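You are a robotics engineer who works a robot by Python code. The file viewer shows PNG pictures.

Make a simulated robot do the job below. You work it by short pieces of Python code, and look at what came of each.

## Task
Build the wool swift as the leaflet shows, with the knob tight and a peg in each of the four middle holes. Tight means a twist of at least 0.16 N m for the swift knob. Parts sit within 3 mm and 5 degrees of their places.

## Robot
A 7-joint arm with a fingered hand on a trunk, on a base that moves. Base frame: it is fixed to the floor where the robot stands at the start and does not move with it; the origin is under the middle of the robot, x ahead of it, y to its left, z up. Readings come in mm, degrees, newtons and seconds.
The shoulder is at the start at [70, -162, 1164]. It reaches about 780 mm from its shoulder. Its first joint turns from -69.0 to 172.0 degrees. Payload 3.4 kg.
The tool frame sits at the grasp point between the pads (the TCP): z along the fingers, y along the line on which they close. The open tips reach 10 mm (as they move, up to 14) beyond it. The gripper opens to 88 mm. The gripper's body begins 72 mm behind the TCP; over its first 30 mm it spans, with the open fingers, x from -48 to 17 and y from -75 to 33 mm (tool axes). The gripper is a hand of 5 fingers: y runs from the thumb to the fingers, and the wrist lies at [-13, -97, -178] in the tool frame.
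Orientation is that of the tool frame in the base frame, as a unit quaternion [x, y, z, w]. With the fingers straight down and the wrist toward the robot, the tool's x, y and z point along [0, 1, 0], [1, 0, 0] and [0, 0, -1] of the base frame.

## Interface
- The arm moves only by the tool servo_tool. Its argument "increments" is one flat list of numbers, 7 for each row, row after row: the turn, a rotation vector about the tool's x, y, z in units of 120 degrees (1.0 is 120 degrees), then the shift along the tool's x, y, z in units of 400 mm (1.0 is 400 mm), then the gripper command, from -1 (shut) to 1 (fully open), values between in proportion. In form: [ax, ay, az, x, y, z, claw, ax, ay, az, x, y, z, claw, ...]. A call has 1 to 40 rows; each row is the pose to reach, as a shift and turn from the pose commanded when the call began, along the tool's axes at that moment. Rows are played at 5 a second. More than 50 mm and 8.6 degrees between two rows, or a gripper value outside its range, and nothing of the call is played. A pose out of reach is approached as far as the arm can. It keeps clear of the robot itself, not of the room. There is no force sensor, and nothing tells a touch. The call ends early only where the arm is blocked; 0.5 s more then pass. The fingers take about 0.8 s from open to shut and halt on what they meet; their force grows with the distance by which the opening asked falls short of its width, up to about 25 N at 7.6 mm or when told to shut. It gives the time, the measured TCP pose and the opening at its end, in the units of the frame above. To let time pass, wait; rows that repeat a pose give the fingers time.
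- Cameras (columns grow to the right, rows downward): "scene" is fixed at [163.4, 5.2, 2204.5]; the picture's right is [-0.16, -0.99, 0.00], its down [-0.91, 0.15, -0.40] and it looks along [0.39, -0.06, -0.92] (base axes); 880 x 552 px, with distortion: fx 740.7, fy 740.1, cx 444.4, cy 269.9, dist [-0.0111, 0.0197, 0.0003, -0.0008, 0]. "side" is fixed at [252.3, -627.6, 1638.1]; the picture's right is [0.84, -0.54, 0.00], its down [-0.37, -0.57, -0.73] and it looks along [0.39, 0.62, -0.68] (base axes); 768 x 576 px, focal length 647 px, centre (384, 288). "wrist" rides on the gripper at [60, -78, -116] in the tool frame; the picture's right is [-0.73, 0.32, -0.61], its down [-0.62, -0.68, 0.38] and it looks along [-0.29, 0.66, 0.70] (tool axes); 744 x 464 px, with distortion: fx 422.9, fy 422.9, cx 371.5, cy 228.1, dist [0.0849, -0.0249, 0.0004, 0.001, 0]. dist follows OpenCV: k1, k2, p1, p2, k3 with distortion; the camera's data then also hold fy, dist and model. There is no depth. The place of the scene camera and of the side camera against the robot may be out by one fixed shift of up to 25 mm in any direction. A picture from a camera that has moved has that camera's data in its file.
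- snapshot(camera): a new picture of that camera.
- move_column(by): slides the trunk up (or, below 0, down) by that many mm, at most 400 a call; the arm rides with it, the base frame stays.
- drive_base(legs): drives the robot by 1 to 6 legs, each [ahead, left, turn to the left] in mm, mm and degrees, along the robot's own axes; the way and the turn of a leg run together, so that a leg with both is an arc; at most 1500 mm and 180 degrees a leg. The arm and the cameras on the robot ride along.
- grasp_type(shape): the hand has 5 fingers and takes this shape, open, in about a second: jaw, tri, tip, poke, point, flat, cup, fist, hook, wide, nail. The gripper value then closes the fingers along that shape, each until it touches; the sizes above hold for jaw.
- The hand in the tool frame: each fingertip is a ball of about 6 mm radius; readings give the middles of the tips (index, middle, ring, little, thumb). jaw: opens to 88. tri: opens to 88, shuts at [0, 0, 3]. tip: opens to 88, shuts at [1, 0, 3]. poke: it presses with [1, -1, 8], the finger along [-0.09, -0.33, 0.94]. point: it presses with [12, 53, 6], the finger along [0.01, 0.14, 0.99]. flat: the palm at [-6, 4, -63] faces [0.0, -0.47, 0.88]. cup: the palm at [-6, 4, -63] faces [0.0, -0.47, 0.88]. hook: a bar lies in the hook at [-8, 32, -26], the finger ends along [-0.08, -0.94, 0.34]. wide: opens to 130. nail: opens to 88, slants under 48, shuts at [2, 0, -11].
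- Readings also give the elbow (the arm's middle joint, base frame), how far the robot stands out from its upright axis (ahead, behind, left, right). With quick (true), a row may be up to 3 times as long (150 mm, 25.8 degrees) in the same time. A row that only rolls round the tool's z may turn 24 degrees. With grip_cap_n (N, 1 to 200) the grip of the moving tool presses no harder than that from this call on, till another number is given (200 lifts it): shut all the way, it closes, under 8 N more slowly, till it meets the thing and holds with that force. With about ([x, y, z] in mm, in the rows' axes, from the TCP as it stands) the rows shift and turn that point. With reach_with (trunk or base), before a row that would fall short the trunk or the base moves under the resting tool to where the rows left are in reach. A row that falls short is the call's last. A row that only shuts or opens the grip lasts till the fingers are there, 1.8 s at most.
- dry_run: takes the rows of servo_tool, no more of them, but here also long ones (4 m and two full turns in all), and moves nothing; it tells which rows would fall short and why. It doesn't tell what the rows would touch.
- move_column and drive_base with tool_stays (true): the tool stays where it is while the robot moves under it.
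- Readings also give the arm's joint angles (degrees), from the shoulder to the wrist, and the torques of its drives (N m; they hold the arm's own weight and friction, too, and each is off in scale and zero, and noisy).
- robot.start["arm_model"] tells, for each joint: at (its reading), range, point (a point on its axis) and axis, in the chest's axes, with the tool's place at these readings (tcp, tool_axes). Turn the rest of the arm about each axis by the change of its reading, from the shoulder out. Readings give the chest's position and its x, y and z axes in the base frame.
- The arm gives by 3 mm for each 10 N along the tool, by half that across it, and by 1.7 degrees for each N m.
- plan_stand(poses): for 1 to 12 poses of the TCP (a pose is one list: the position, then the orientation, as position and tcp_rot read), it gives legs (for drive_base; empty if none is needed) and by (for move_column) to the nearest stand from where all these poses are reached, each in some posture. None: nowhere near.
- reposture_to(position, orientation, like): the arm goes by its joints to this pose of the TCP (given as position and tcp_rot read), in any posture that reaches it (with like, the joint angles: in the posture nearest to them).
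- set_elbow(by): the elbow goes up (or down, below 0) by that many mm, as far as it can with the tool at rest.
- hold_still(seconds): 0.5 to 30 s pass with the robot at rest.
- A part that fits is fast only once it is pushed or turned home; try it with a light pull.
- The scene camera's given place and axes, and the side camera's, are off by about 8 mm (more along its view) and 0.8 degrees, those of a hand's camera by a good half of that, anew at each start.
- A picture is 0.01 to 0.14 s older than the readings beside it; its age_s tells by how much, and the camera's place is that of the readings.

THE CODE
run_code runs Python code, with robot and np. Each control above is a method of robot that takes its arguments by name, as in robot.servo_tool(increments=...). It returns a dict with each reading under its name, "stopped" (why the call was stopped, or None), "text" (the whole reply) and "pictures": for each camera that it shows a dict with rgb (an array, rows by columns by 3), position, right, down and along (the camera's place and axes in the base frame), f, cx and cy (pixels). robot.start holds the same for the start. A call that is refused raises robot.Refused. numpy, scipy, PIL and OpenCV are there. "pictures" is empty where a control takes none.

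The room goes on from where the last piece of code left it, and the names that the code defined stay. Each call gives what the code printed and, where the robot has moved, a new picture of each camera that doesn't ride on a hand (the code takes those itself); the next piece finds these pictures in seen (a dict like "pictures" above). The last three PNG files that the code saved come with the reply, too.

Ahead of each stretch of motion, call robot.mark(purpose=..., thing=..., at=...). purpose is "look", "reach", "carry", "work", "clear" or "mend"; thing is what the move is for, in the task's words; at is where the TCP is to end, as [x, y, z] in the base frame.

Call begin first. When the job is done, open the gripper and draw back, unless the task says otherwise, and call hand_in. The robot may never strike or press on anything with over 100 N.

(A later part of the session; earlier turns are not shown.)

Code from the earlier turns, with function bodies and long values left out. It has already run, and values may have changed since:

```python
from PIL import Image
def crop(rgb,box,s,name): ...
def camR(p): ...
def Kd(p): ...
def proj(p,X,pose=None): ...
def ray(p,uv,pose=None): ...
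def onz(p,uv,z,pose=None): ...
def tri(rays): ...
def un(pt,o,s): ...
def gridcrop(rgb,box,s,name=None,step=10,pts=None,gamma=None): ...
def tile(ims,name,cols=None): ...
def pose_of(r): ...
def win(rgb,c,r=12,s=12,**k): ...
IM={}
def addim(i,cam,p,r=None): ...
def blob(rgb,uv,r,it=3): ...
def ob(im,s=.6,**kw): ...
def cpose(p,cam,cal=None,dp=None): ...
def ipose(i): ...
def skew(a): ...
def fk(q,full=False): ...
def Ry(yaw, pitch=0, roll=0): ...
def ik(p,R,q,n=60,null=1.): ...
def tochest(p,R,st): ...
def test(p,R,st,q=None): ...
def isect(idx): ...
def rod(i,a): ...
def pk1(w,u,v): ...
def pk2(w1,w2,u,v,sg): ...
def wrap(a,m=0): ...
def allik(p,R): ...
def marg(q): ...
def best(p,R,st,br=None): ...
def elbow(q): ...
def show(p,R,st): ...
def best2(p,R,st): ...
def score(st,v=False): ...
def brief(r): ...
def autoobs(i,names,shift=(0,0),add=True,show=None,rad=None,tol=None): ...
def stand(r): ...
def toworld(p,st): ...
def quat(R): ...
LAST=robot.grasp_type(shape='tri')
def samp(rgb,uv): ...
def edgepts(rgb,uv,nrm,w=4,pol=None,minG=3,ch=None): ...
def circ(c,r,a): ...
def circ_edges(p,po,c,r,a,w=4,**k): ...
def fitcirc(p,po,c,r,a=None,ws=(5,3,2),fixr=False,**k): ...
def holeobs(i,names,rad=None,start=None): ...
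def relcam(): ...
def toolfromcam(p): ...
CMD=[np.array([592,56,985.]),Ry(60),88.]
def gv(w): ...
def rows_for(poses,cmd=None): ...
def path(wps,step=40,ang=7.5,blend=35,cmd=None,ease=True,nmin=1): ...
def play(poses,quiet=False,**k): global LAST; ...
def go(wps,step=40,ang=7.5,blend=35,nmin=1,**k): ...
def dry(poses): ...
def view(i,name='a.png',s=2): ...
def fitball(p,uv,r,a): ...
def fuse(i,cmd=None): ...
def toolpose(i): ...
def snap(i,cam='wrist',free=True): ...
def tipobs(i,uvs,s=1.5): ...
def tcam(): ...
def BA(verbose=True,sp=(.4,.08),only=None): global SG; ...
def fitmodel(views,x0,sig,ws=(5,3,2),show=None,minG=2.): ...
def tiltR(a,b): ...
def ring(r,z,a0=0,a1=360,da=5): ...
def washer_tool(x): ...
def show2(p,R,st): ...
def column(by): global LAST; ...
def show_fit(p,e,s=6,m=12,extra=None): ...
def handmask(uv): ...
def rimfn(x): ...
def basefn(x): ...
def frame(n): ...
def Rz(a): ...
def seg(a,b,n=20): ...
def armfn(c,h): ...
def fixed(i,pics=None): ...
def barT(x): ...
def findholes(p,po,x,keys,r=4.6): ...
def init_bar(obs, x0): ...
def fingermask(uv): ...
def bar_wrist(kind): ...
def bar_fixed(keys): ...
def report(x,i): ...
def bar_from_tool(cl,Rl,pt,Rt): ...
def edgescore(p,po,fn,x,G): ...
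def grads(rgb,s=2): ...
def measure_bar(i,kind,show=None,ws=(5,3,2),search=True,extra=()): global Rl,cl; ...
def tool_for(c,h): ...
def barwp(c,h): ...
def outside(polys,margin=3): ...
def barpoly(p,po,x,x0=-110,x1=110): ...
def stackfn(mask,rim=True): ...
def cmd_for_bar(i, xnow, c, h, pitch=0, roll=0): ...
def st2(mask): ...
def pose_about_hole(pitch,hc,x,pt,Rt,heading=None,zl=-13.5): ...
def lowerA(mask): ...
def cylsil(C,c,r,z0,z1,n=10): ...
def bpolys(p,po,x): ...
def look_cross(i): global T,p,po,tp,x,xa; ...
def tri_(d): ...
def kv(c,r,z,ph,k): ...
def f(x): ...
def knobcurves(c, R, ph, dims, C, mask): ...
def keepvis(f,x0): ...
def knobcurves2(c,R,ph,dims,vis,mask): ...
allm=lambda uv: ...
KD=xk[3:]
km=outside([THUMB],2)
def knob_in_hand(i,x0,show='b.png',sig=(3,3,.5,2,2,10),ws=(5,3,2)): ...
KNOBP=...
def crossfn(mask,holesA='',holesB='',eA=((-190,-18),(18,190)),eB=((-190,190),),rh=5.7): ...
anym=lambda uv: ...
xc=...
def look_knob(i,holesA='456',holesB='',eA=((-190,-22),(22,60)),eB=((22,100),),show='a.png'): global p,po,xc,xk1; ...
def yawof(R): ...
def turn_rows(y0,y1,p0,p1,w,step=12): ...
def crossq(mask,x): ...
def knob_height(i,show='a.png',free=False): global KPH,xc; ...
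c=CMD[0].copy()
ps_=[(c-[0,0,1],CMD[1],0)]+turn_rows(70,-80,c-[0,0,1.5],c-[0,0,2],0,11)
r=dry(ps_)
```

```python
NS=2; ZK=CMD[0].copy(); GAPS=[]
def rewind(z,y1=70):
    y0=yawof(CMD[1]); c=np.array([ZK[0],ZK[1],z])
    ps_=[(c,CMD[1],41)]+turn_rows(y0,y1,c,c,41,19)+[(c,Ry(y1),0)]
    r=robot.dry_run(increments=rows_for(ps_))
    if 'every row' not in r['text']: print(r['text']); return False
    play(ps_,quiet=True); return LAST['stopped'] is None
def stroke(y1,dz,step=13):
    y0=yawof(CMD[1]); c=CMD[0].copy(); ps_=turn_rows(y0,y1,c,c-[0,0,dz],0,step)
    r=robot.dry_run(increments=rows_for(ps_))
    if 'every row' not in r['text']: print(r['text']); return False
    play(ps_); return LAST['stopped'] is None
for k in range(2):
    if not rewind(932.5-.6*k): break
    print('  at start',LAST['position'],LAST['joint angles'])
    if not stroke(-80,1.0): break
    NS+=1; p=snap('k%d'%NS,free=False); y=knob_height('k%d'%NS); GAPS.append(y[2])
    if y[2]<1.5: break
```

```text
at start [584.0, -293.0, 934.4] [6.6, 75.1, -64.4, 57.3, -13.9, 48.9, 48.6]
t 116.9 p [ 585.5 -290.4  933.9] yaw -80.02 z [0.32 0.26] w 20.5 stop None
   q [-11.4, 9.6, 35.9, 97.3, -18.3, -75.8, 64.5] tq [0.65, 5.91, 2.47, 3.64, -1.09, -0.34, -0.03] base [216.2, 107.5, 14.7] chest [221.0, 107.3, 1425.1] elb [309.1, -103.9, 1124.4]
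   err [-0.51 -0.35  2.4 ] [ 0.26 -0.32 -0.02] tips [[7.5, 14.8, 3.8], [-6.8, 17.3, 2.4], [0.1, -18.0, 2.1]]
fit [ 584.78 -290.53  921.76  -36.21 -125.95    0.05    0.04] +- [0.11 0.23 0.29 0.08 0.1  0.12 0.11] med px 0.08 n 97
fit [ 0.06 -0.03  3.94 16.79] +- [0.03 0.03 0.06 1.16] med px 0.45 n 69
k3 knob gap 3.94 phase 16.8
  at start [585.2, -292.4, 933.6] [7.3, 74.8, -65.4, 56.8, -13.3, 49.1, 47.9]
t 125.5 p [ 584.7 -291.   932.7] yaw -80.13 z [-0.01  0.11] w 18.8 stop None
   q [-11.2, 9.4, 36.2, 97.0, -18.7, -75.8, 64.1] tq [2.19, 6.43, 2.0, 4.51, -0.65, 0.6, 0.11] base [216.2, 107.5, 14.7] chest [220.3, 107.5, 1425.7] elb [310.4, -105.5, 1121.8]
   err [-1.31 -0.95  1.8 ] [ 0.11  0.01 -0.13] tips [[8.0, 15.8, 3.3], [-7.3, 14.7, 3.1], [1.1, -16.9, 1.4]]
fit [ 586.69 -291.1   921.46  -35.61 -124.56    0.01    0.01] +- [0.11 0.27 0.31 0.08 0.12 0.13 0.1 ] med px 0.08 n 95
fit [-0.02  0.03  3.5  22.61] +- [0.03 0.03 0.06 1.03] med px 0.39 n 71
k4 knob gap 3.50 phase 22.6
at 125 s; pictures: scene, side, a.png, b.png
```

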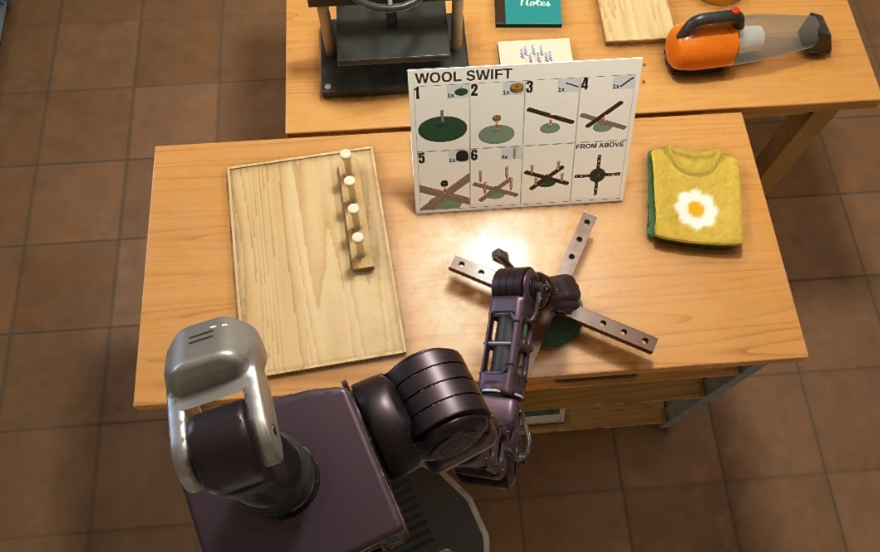

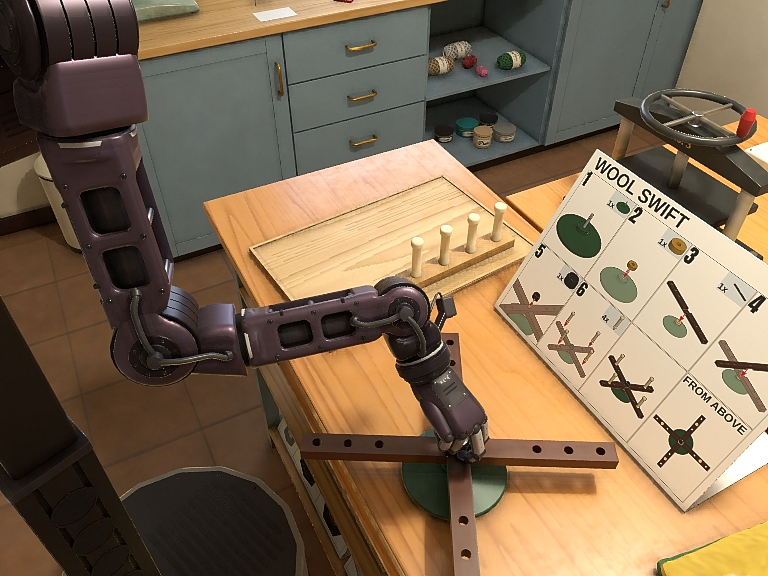

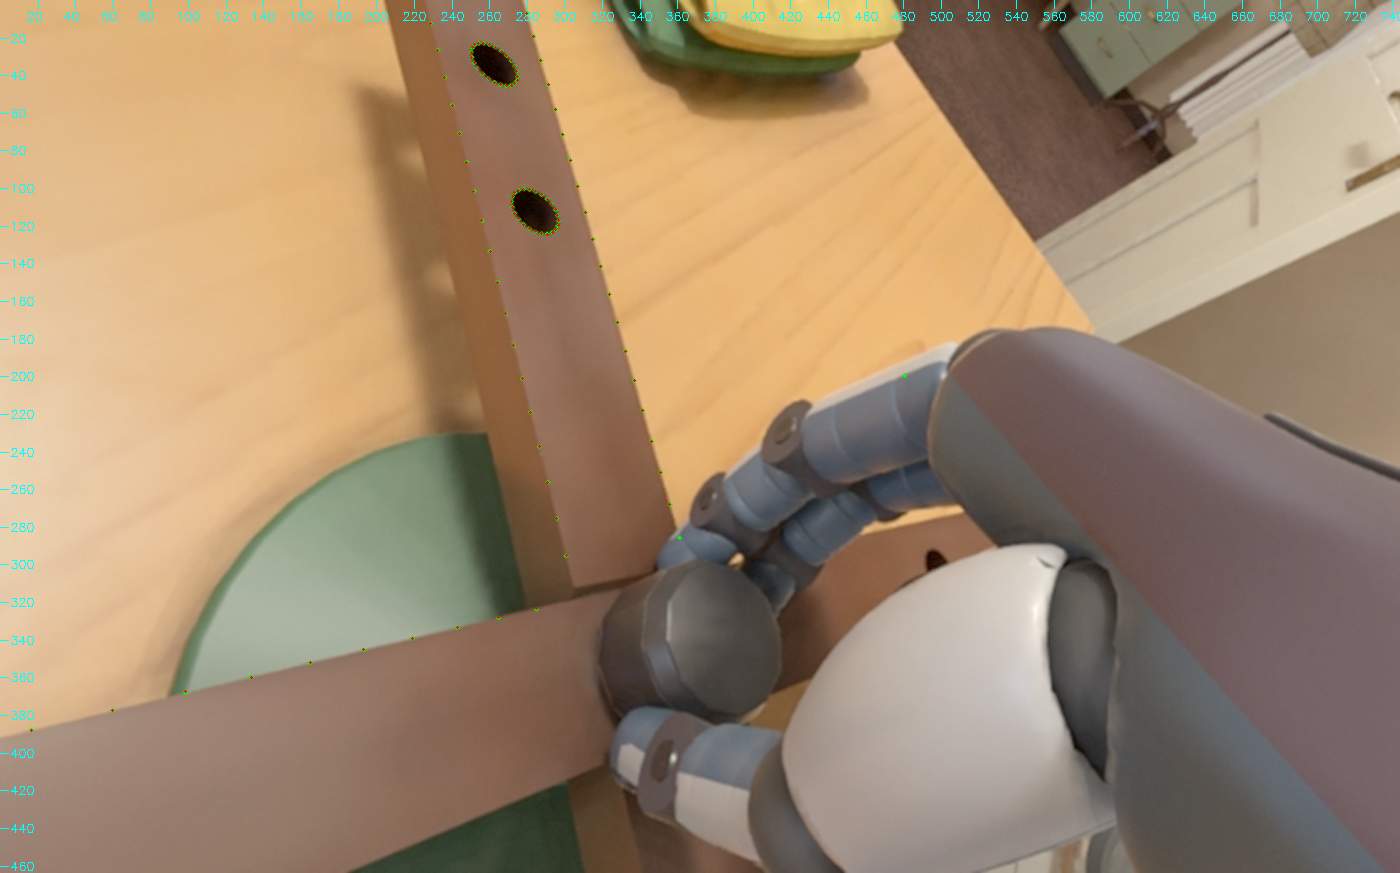

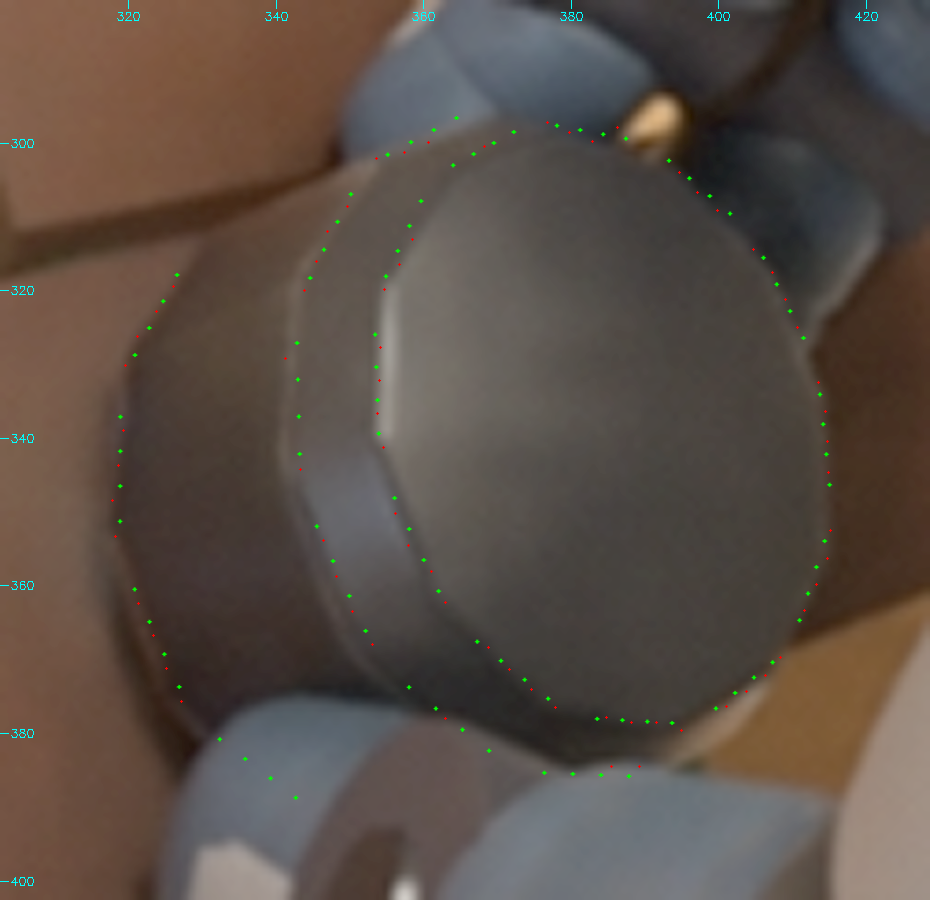

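View /tmp

```text
4.0K	/tmp
```

```python
import inspect
print(list(IM.keys()))
from PIL import Image
Image.fromarray(IM['k4']['p']['rgb']).resize((1488,928),Image.LANCZOS).save('a.png')
fixed('f_now')
Image.fromarray(seen['side']['rgb']).resize((1536,1152),Image.LANCZOS).save('b.png')
print(KD)
```

```text
['sc0', 'sd0', 'w0', 'w1', 'w2', 'w3', 'w4', 'tool', 'w5', 'w6', 'w7', 'w8', 'w9', 'w10', 'w11', 'w12', 'w13', 'w14', 'f14scene', 'f14side', 'w15', 'f15scene', 'f15side', 'tmp', 'w16', 'f16scene', 'f16side', 'w17', 'f17scene', 'f17side', 'w18', 'w19', 'f19scene', 'f19side', 'w20', 'w21', 'w22', 'w23', 'f23scene', 'f23side', 'w24', 'w25', 'w26', 'w27', 'f27scene', 'f27side', 'w28', 'f28scene', 'f28side', 'w29', 'w30', 'w31', 'w32', 'f32scene', 'f32side', 'w33', 'w34', 'w35', 'w36', 'w37', 'w38', 'f38scene', 'f38side', 'w39', 'w40', 'w41', 'w42', 'w43', 'w44', 'w45', 'k3', 'k4']
[13.09 17.56 14.78 14.19]
at 125 s; pictures: a.png, b.png
```

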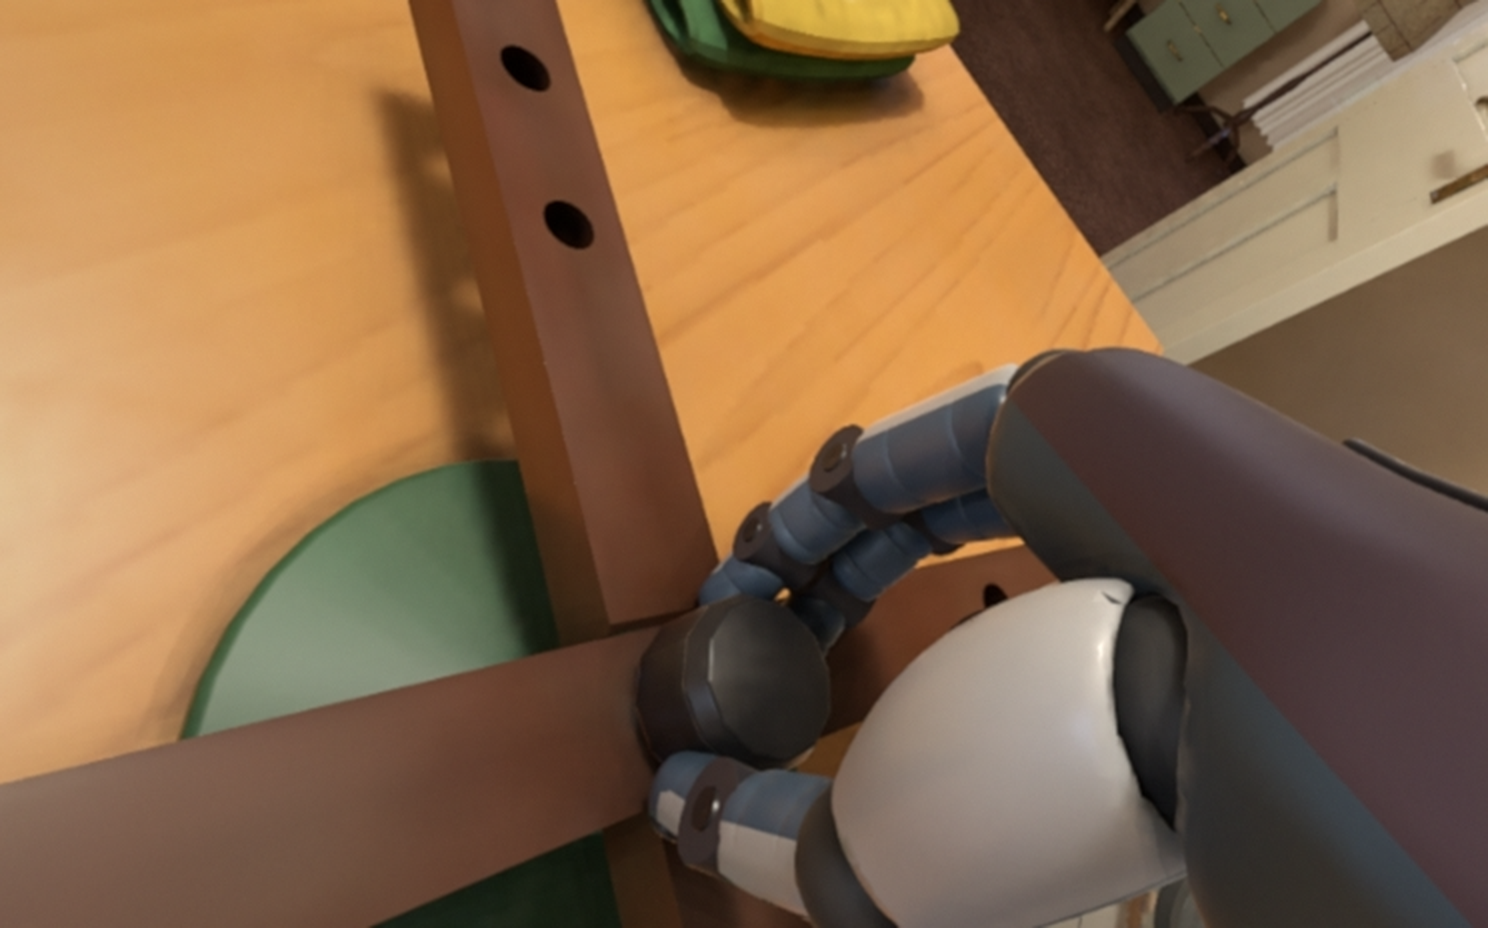

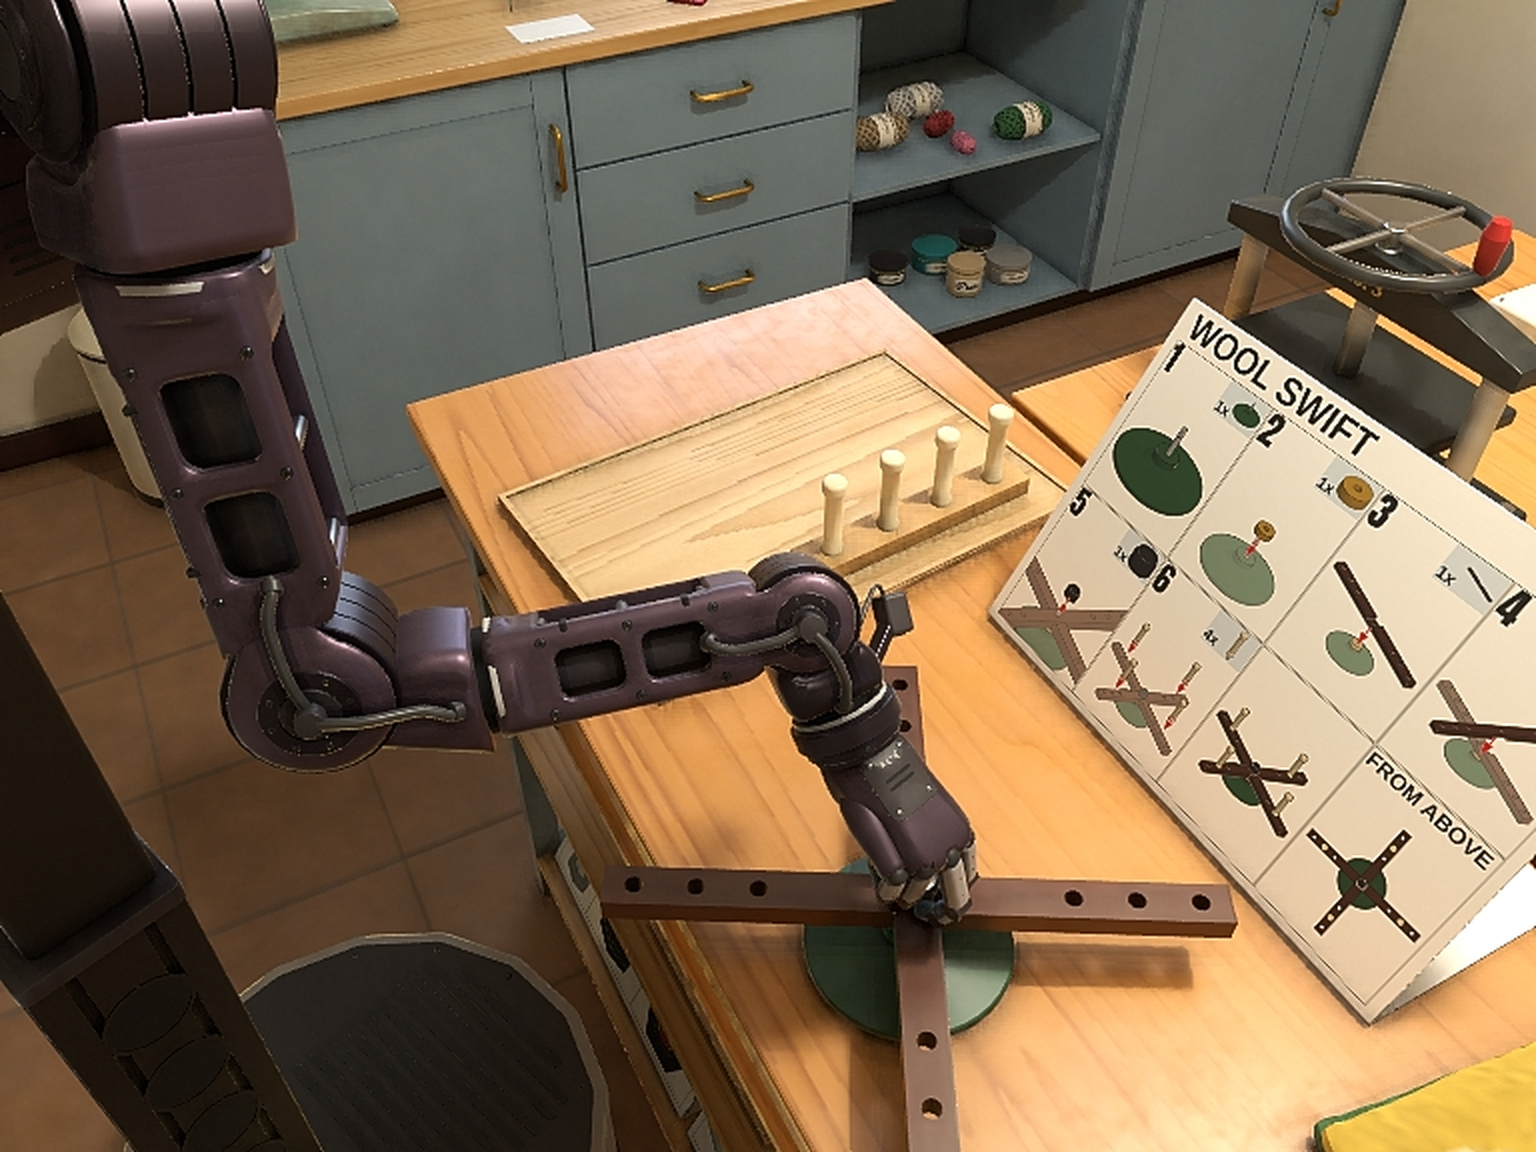

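```python
c=CMD[0].copy()
for y1 in (-110,-140,-170,-200):
    r=robot.dry_run(increments=rows_for(turn_rows(-80,y1,c,c,0,13))); print(y1,r['text'][:400])
st=stand(LAST)
for y in range(110,-211,-20):
    print(y,best2(c,Ry(y),st))
```

```text
-110 every row is in reach
fingertips at the last pose, as now bent (base frame): [[588.0, -310.0, 930.0], [574.0, -304.0, 930.0], [567.0, -282.0, 988.0], [558.0, -277.0, 992.0], [593.0, -276.0, 931.0]]
-140 every row is in reach
fingertips at the last pose, as now bent (base frame): [[579.0, -308.0, 930.0], [570.0, -296.0, 930.0], [575.0, -274.0, 988.0], [569.0, -266.0, 992.0], [600.0, -282.0, 931.0]]
-170 every row is in reach
fingertips at the last pose, as now bent (base frame): [[572.0, -303.0, 930.0], [570.0, -288.0, 930.0], [585.0, -271.0, 988.0], [585.0, -261.0, 992.0], [603.0, -290.0, 931.0]]
-200 every row is in reach
fingertips at the last pose, as now bent (base frame): [[568.0, -294.0, 930.0], [574.0, -280.0, 930.0], [596.0, -273.0, 988.0], [600.0, -264.0, 992.0], [602.0, -299.0, 931.0]]
110 (array([  35.07,   65.07,  -95.  ,   38.31,  153.04,  -71.91, -153.49]), np.float64(9.094961599674463))
90 (array([  12.35,   68.61,  -60.  ,   46.15,  146.2 ,  -64.7 , -136.75]), np.float64(16.303977915877567))
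70 (array([ -15.22,   65.62,  -20.  ,   56.19,  134.55,  -55.81, -117.19]), np.float64(25.186036889333508))
50 (array([-30.6 ,  57.65,   5.  ,  66.71, 120.06, -46.29, -94.97]), np.float64(34.35420802200457))
30 (array([-33.19,  42.44,  25.  ,  76.75,  90.77, -45.28, -66.57]), np.float64(32.81318605496955))
10 (array([-30.82,  29.89,  35.  ,  85.63,  65.15, -45.69, -40.49]), np.float64(35.17762863491012))
-10 (array([-30.71,  24.62,  35.  ,  92.72,  41.69, -43.16,  -8.42]), np.float64(35.29026890291857))
-30 (array([-30.87,  24.12,  30.  ,  97.45,  17.48, -46.65,  28.88]), np.float64(34.34511335459064))
-50 (array([-32.99,  64.6 , -15.  ,  99.37,   4.78, -55.57, 114.06]), np.float64(25.425405159959837))
-70 (array([  43.31,   75.35, -110.  ,   98.25,   21.72,  -61.17,  154.38]), np.float64(16.65280190507474))
-90 (array([  39.5 ,   72.81, -100.  ,   94.24,   37.18,  -68.04,  158.32]), np.float64(12.961765718051453))
-110 (array([ 39.44,  70.1 , -95.  ,  87.72,  51.89, -72.72, 163.66]), np.float64(8.279201075130459))
-130 (array([ 35.39,  67.53, -85.  ,  79.26,  63.97, -77.66, 168.08]), np.float64(3.3351320925897596))
-150 (array([ 31.4 ,  64.81, -75.  ,  69.47,  73.91, -82.23, 172.93]), np.float64(-1.2291678039533736))
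-170 (array([  62.77,   59.63, -130.  ,   59.  ,  115.05,  -66.54,  175.5 ]), np.float64(-3.496763926648555))
-190 (array([  33.81,   61.27,  -75.  ,   48.7 ,   99.31,  -83.69, -175.33]), np.float64(-3.3292810952882803))
-210 (array([  41.6 ,   60.81,  -95.  ,   40.03,  124.96,  -79.1 , -170.99]), np.float64(1.0053601122461089))
at 125 s; pictures: scene, side
```

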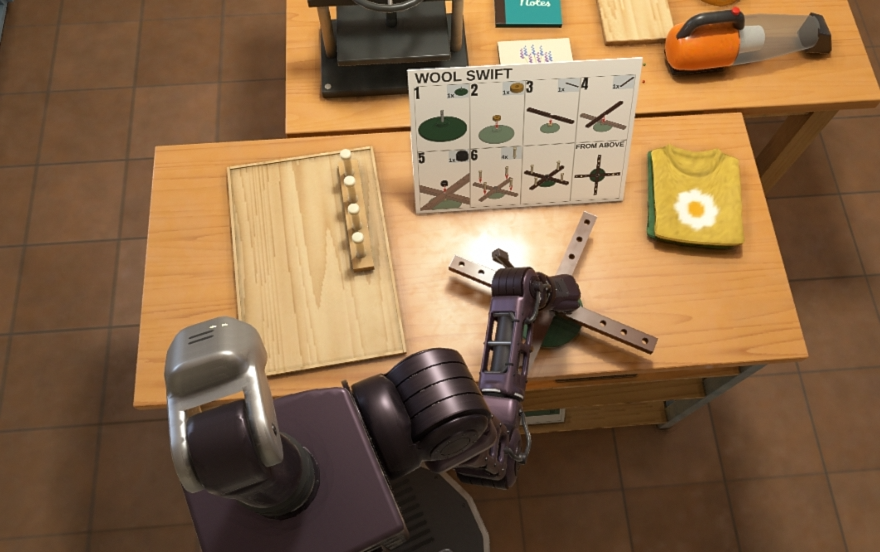

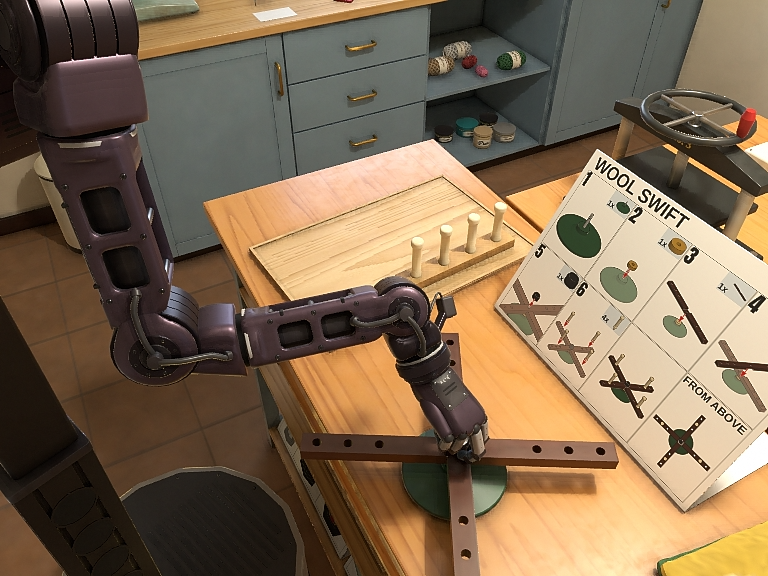

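```python
robot.mark(purpose='work',thing='swift knob',at=[586,-290,932])
def cycle(z=932.2,dz=.5,y1=-80):
    global NS
    if not rewind(z): print('rewind failed',LAST['stopped']); return
    print('grip',LAST['gripper_width'],LAST['position'])
    ok=stroke(y1,dz); NS+=1
    snap('k%d'%NS,free=False); y=knob_height('k%d'%NS); print(xc, LAST['joint_torques'] if 'joint_torques' in LAST else [k for k in LAST])
    return ok
cycle()
```

```text
grip 21.5 [585.8, -291.3, 934.3]
t 133.2 p [ 583.5 -291.8  933.9] yaw -80.24 z [-0.23 -0.02] w 19.3 stop None
   q [-10.4, 8.4, 37.4, 97.1, -19.6, -75.6, 62.8] tq [2.37, 6.33, 1.74, 4.28, -0.83, 0.43, 0.12] base [216.2, 107.6, 14.7] chest [219.0, 108.9, 1424.6] elb [312.7, -100.8, 1125.4]
   err [-2.51 -1.75  2.2 ] [-0.02  0.23 -0.24] tips [[8.0, 16.2, 2.0], [-7.9, 13.9, 1.8], [0.7, -16.4, 2.8]]
fit [ 585.94 -291.77  921.75  -35.22 -124.08    0.02    0.05] +- [0.11 0.27 0.31 0.08 0.12 0.13 0.1 ] med px 0.07 n 95
fit [-0.05  0.03  3.07 24.56] +- [0.03 0.03 0.06 1.15] med px 0.44 n 71
k5 knob gap 3.07 phase 24.6
[ 585.94 -291.77  921.75  -35.22 -124.08    0.02    0.05] ['stopped', 'text', 'time_s', 'position', 'tcp_rot', 'gripper_width', 'shape', 'fingertips', 'joint angles', 'joint torques', 'elbow', "joints allow a turn about the tool's z of", 'trunk travel left (down, up)', 'robot x, y, heading', 'stands out', 'chest position', 'chest axes', 'pictures']
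at 133 s; pictures: scene, side, a.png, b.png
```

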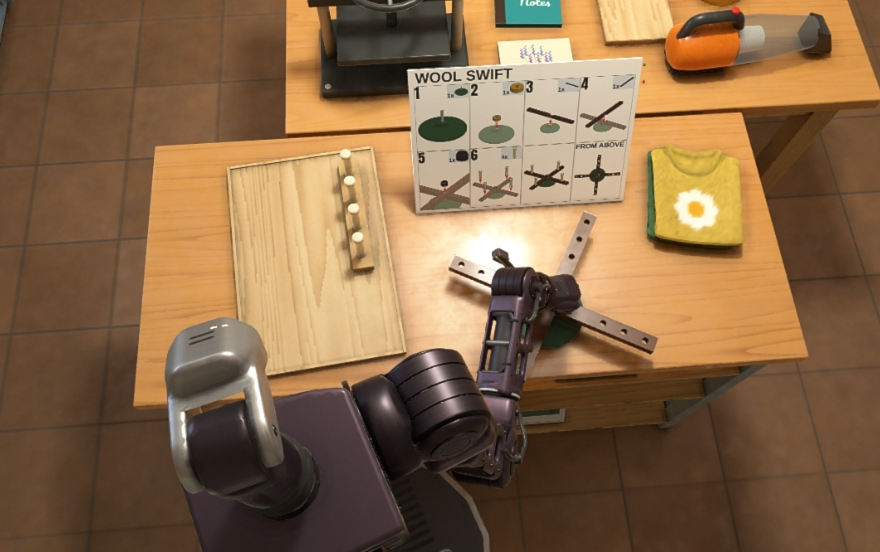

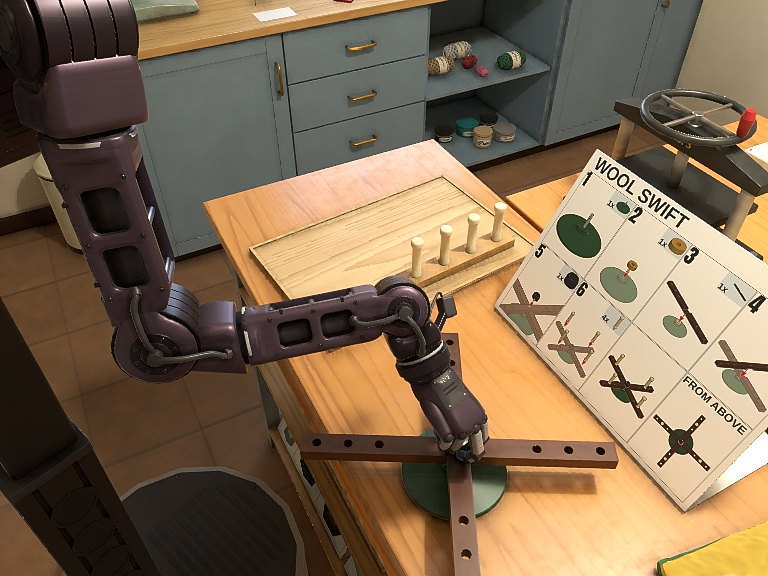

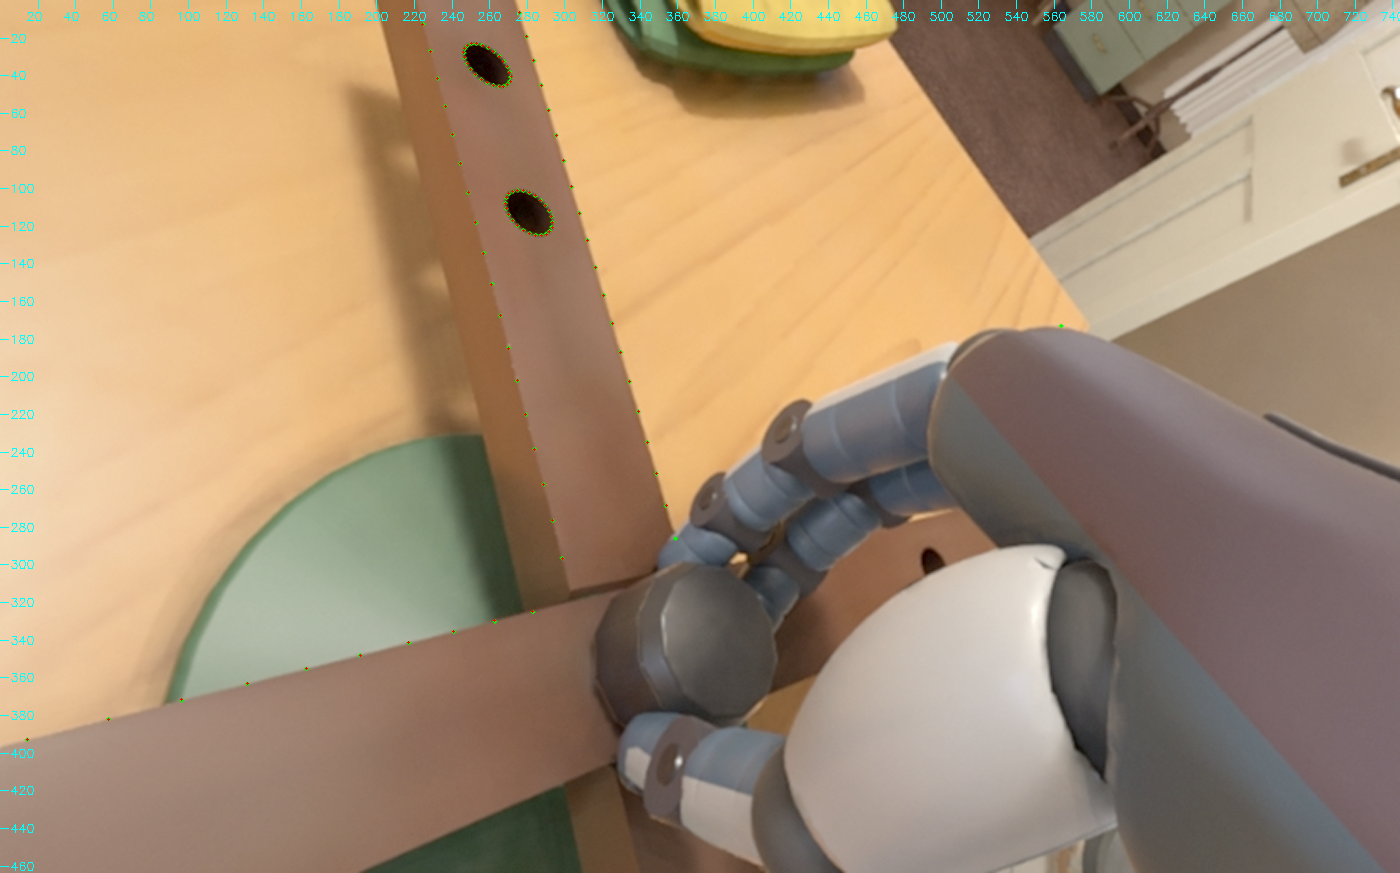

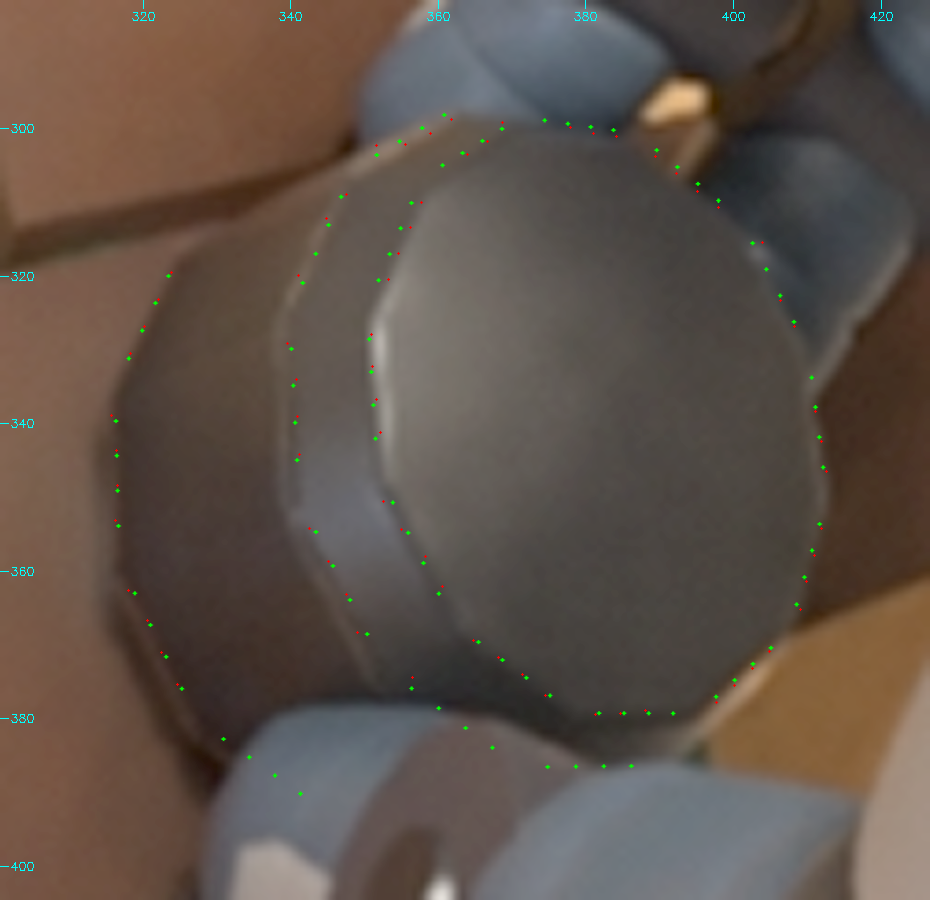

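```python
GAP=[3.07]
def cycle(z=932.2,dz=.5,y1=-80):
    global NS
    h0=xc[3]
    if not rewind(z): print('rewind failed',LAST['stopped']); return False
    print('grip',LAST['gripper_width'],LAST['position'])
    ok=stroke(y1,dz); NS+=1
    snap('k%d'%NS,free=False); y=knob_height('k%d'%NS); GAP.append(y[2])
    return ok and GAP[-2]-GAP[-1]>.3 and abs(xc[3]-h0)<3
for _ in range(2):
    if not cycle(): break
print(GAP)
```

```text
grip 22.1 [586.0, -291.9, 934.3]
t 141.6 p [ 587.4 -290.4  935.4] yaw -80.24 z [-0.25  0.21] w 18.6 stop None
   q [-10.9, 9.4, 36.4, 97.2, -18.7, -76.1, 63.8] tq [1.18, 6.05, 2.44, 4.12, -1.01, -0.18, 0.01] base [216.2, 107.5, 14.7] chest [220.6, 106.3, 1424.9] elb [314.1, -104.0, 1122.8]
   err [ 1.39 -0.35  3.7 ] [ 0.21  0.25 -0.24] tips [[6.5, 15.6, 2.0], [-8.0, 15.9, 3.3], [-0.4, -17.7, 2.1]]
fit [ 586.6  -291.07  922.38  -35.28 -124.14   -0.06    0.01] +- [0.11 0.26 0.31 0.09 0.11 0.13 0.11] med px 0.09 n 95
fit [-0.03  0.03  2.78 11.89] +- [0.03 0.03 0.07 1.3 ] med px 0.61 n 69
k6 knob gap 2.78 phase 11.9
[3.07, np.float64(2.7819364681876015)]
at 142 s; pictures: scene, side, a.png, b.png
```

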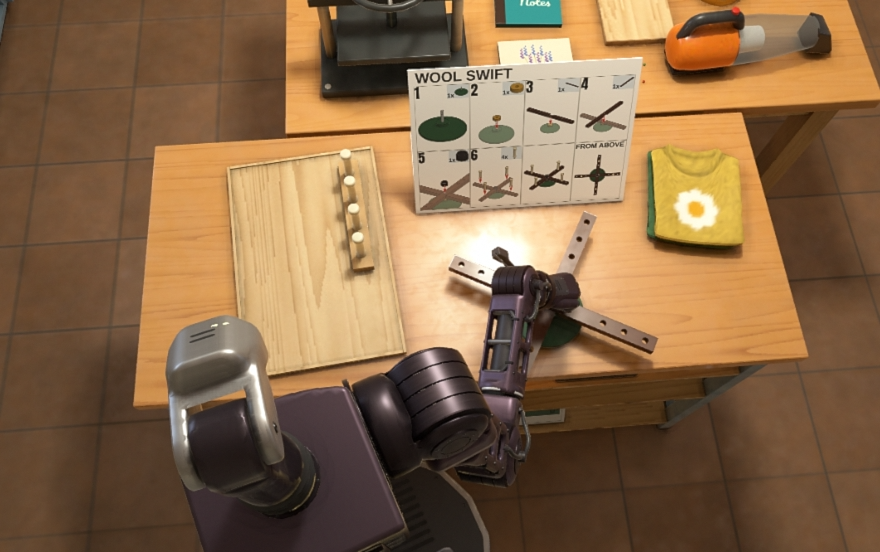

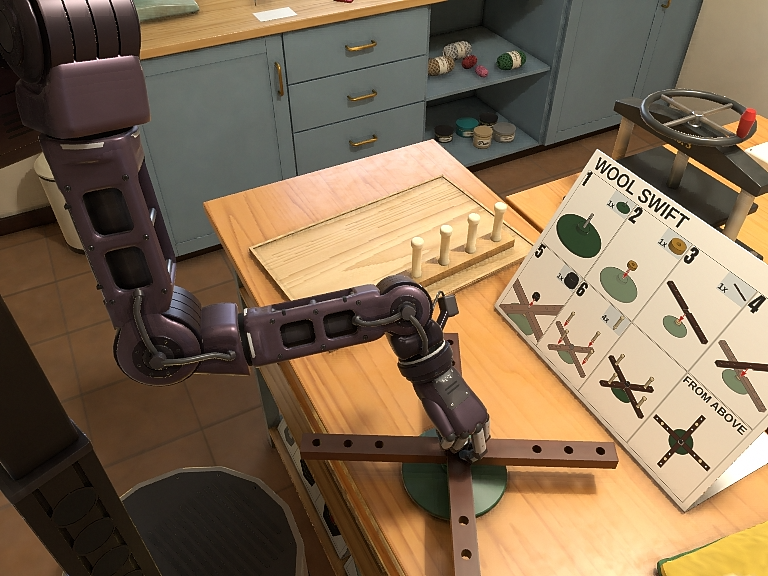

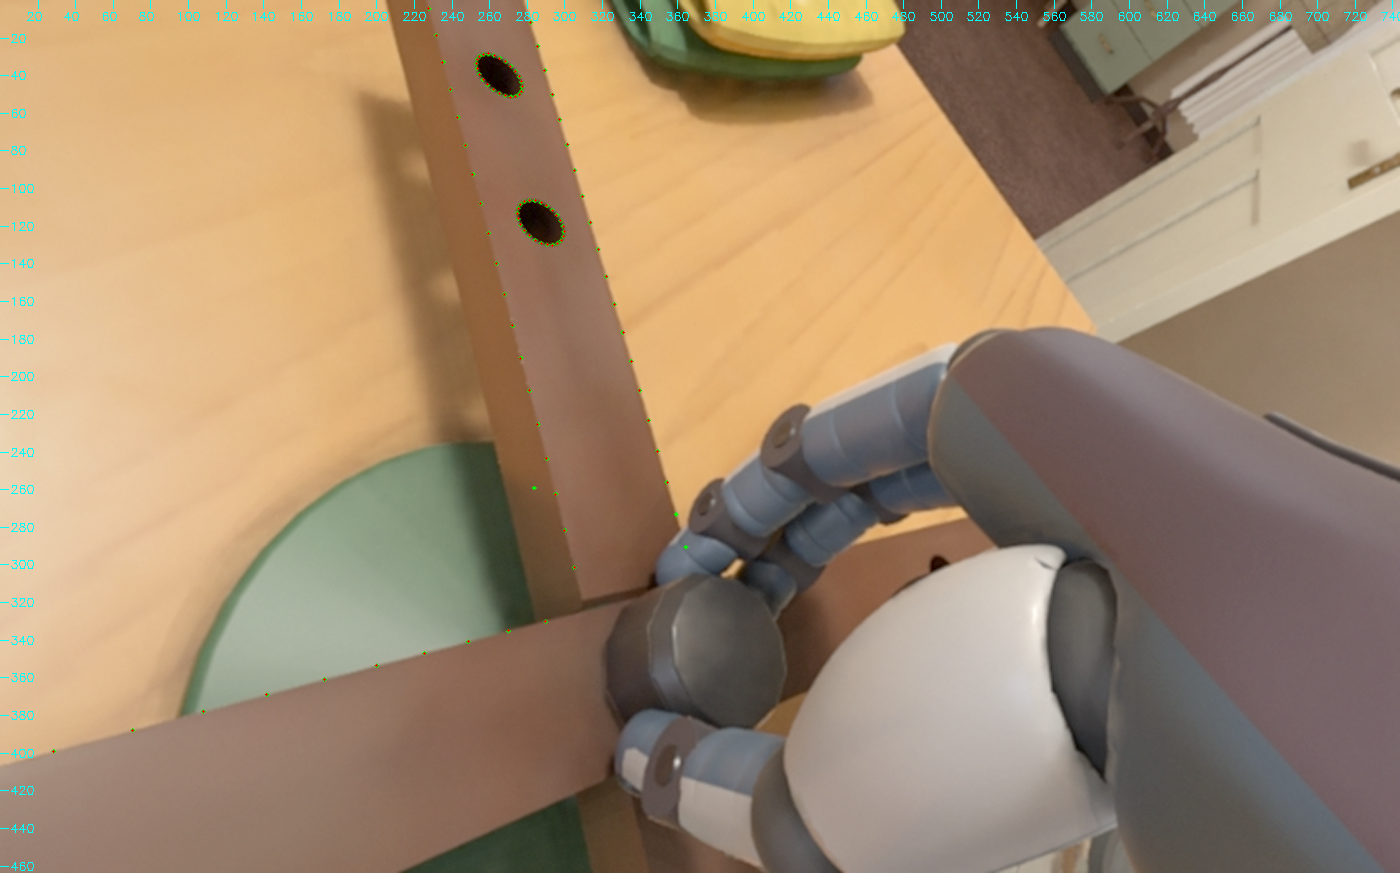

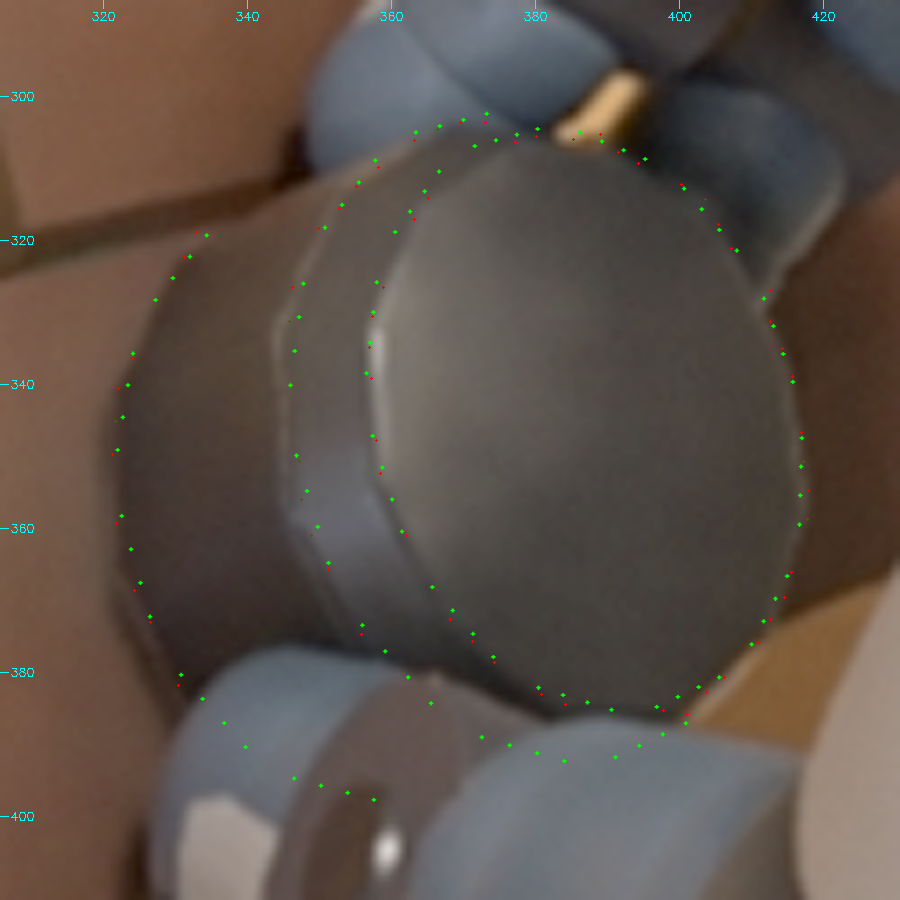

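```python
print(KNOBP)
import cv2
def crossfit(i):
    p=IM[i]['p'];po=ipose(i); m=outside([KNOBP],3)
    keep=[]
    for k,(X,o) in enumerate(crossq(m,xc)(xc)):
        Y=(X-po[0])@po[1]; uv=proj(p,X,po)
        if Y[:,2].min()>25 and ((uv[:,0]>0)&(uv[:,0]<744)&(uv[:,1]>0)&(uv[:,1]<464)&m(uv)).sum()>2: keep.append(k)
    fn=lambda x:[crossq(m,x)(x)[k] for k in keep]
    return fitmodel([(p,po,fn)],np.r_[xc[:2],921.8,xc[3:5],0,0],[1,1,.7,2,2,.15,.15],ws=(6,3,2),minG=.8,show=None)
def rect(i,c,z,half=22,s=12):
    p=IM[i]['p'];po=ipose(i); g=np.arange(-half,half,1/s); U,V=np.meshgrid(g,g)
    X=np.c_[c[0]-V.ravel(),c[1]-U.ravel(),np.full(U.size,z)]
    uv=proj(p,X,po).reshape(U.shape+(2,)).astype(np.float32)
    return cv2.remap(p['rgb'],uv[...,0],uv[...,1],cv2.INTER_CUBIC)
XS={i:crossfit(i) for i in ['k3','k4','k5','k6']}
ims=[rect(i,XS[i],XS[i][2]+17.56+3.3) for i in XS]
out=np.vstack([np.hstack(ims[:2]),np.hstack(ims[2:])]).astype(float)
out=(np.clip(out/170,0,1)**.8*255).astype(np.uint8)
Image.fromarray(out).save('a.png')
```

```text
[[318. 350.]
 [322. 330.]
 [345. 305.]
 [366. 250.]
 [404. 215.]
 [510. 172.]
 [560. 168.]
 [744. 240.]
 [744. 464.]
 [372. 464.]
 [340. 440.]
 [328. 410.]
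 [329. 385.]]
fit [ 584.78 -290.38  921.91  -36.24 -126.03    0.1     0.04] +- [0.11 0.24 0.29 0.08 0.1  0.12 0.11] med px 0.08 n 97
fit [ 586.71 -291.15  921.41  -35.62 -124.52    0.01    0.01] +- [0.11 0.27 0.31 0.08 0.12 0.13 0.1 ] med px 0.07 n 95
fit [ 585.94 -291.77  921.75  -35.22 -124.08    0.02    0.05] +- [0.11 0.27 0.31 0.08 0.12 0.13 0.1 ] med px 0.07 n 95
fit [ 586.61 -291.04  922.4   -35.29 -124.14   -0.06    0.02] +- [0.11 0.24 0.28 0.08 0.11 0.12 0.11] med px 0.09 n 96
at 142 s; pictures: a.png
```

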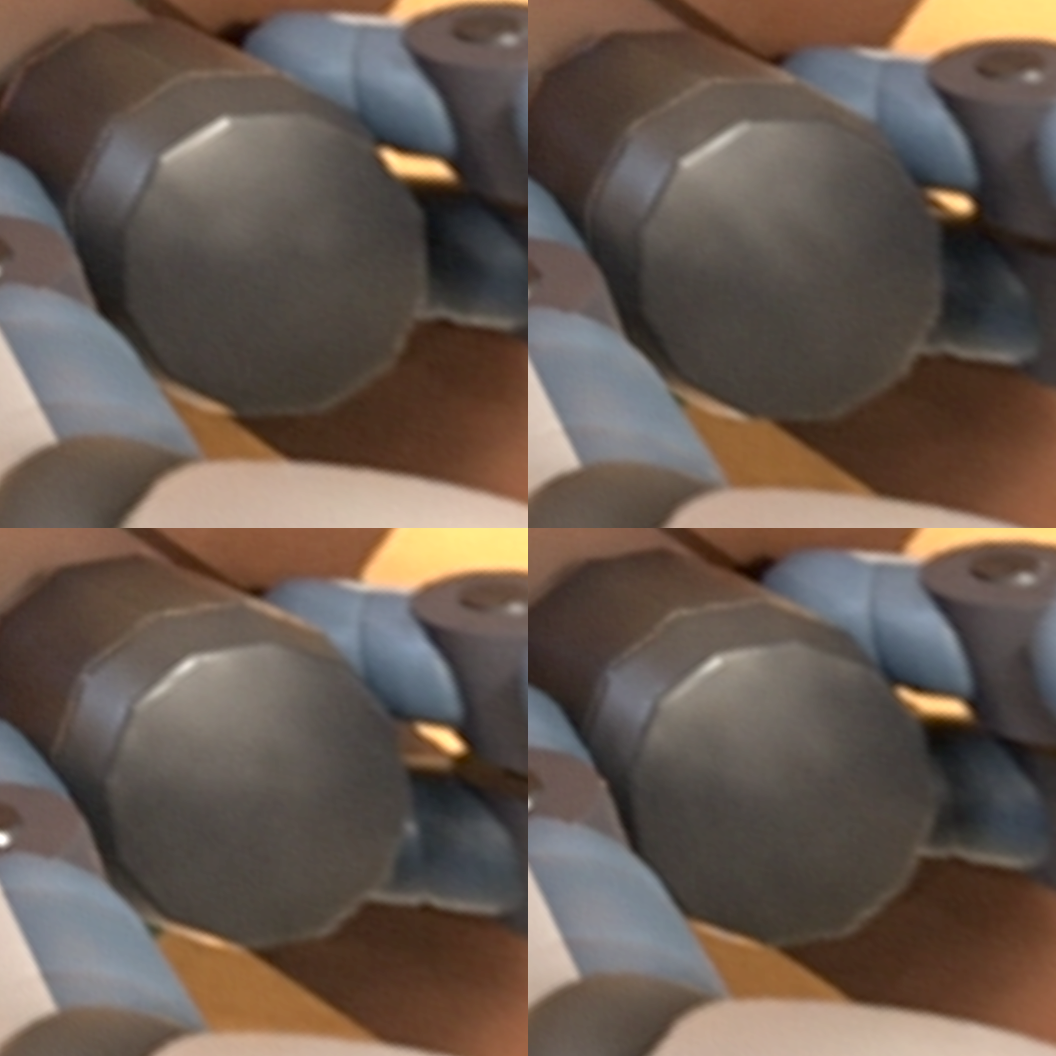

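```python
ims=[]
for i in ['w30','w31','w32','w33','w38','w39','w40','w41','w42']:
    p=IM[i]['p'];po=ipose(i)
    uv=proj(p,np.array([[586,-291,928.]]),po)[0]; d=np.linalg.norm(po[0]-[586,-291,928])
    print(i,uv,d,toolpose(i)[0])
    if 0<uv[0]<744 and 0<uv[1]<464:
        h=int(25*423/d); u,v=uv.astype(int)
        box=(max(u-h,0),max(v-h,0),min(u+h,744),min(v+h,464))
        c=cv2.resize(p['rgb'][box[1]:box[3],box[0]:box[2]],(450,450),interpolation=cv2.INTER_CUBIC).copy()
        cv2.putText(c,i,(5,20),0,.7,(0,255,255),2); ims.append(c)
while len(ims)%3: ims.append(np.zeros((450,450,3),np.uint8))
Image.fromarray(np.vstack([np.hstack(ims[k:k+3]) for k in range(0,len(ims),3)])).save('a.png')
```

```text
w30 [283.25 305.83] 147.85964093390325 [ 569.21 -318.93  935.34]
w31 [294.19 296.93] 142.34247406202357 [ 567.37 -317.02  928.7 ]
w32 [298.32 294.39] 137.45084198955087 [ 568.6  -318.05  923.79]
w33 [303.4  288.06] 133.3559471133321 [ 568.27 -318.4   919.09]
w38 [309.26 367.21] 185.92648634826696 [ 586.14 -292.22  971.41]
w39 [342.28 359.66] 166.65182997134391 [ 585.   -291.74  948.19]
w40 [348.93 353.15] 161.57044789729304 [ 586.52 -292.01  942.34]
w41 [354.7  354.45] 157.78626234969855 [ 586.07 -290.79  938.2 ]
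w42 [355.1 354.7] 157.22937991146185 [ 586.09 -290.56  937.7 ]
at 142 s; pictures: a.png
```

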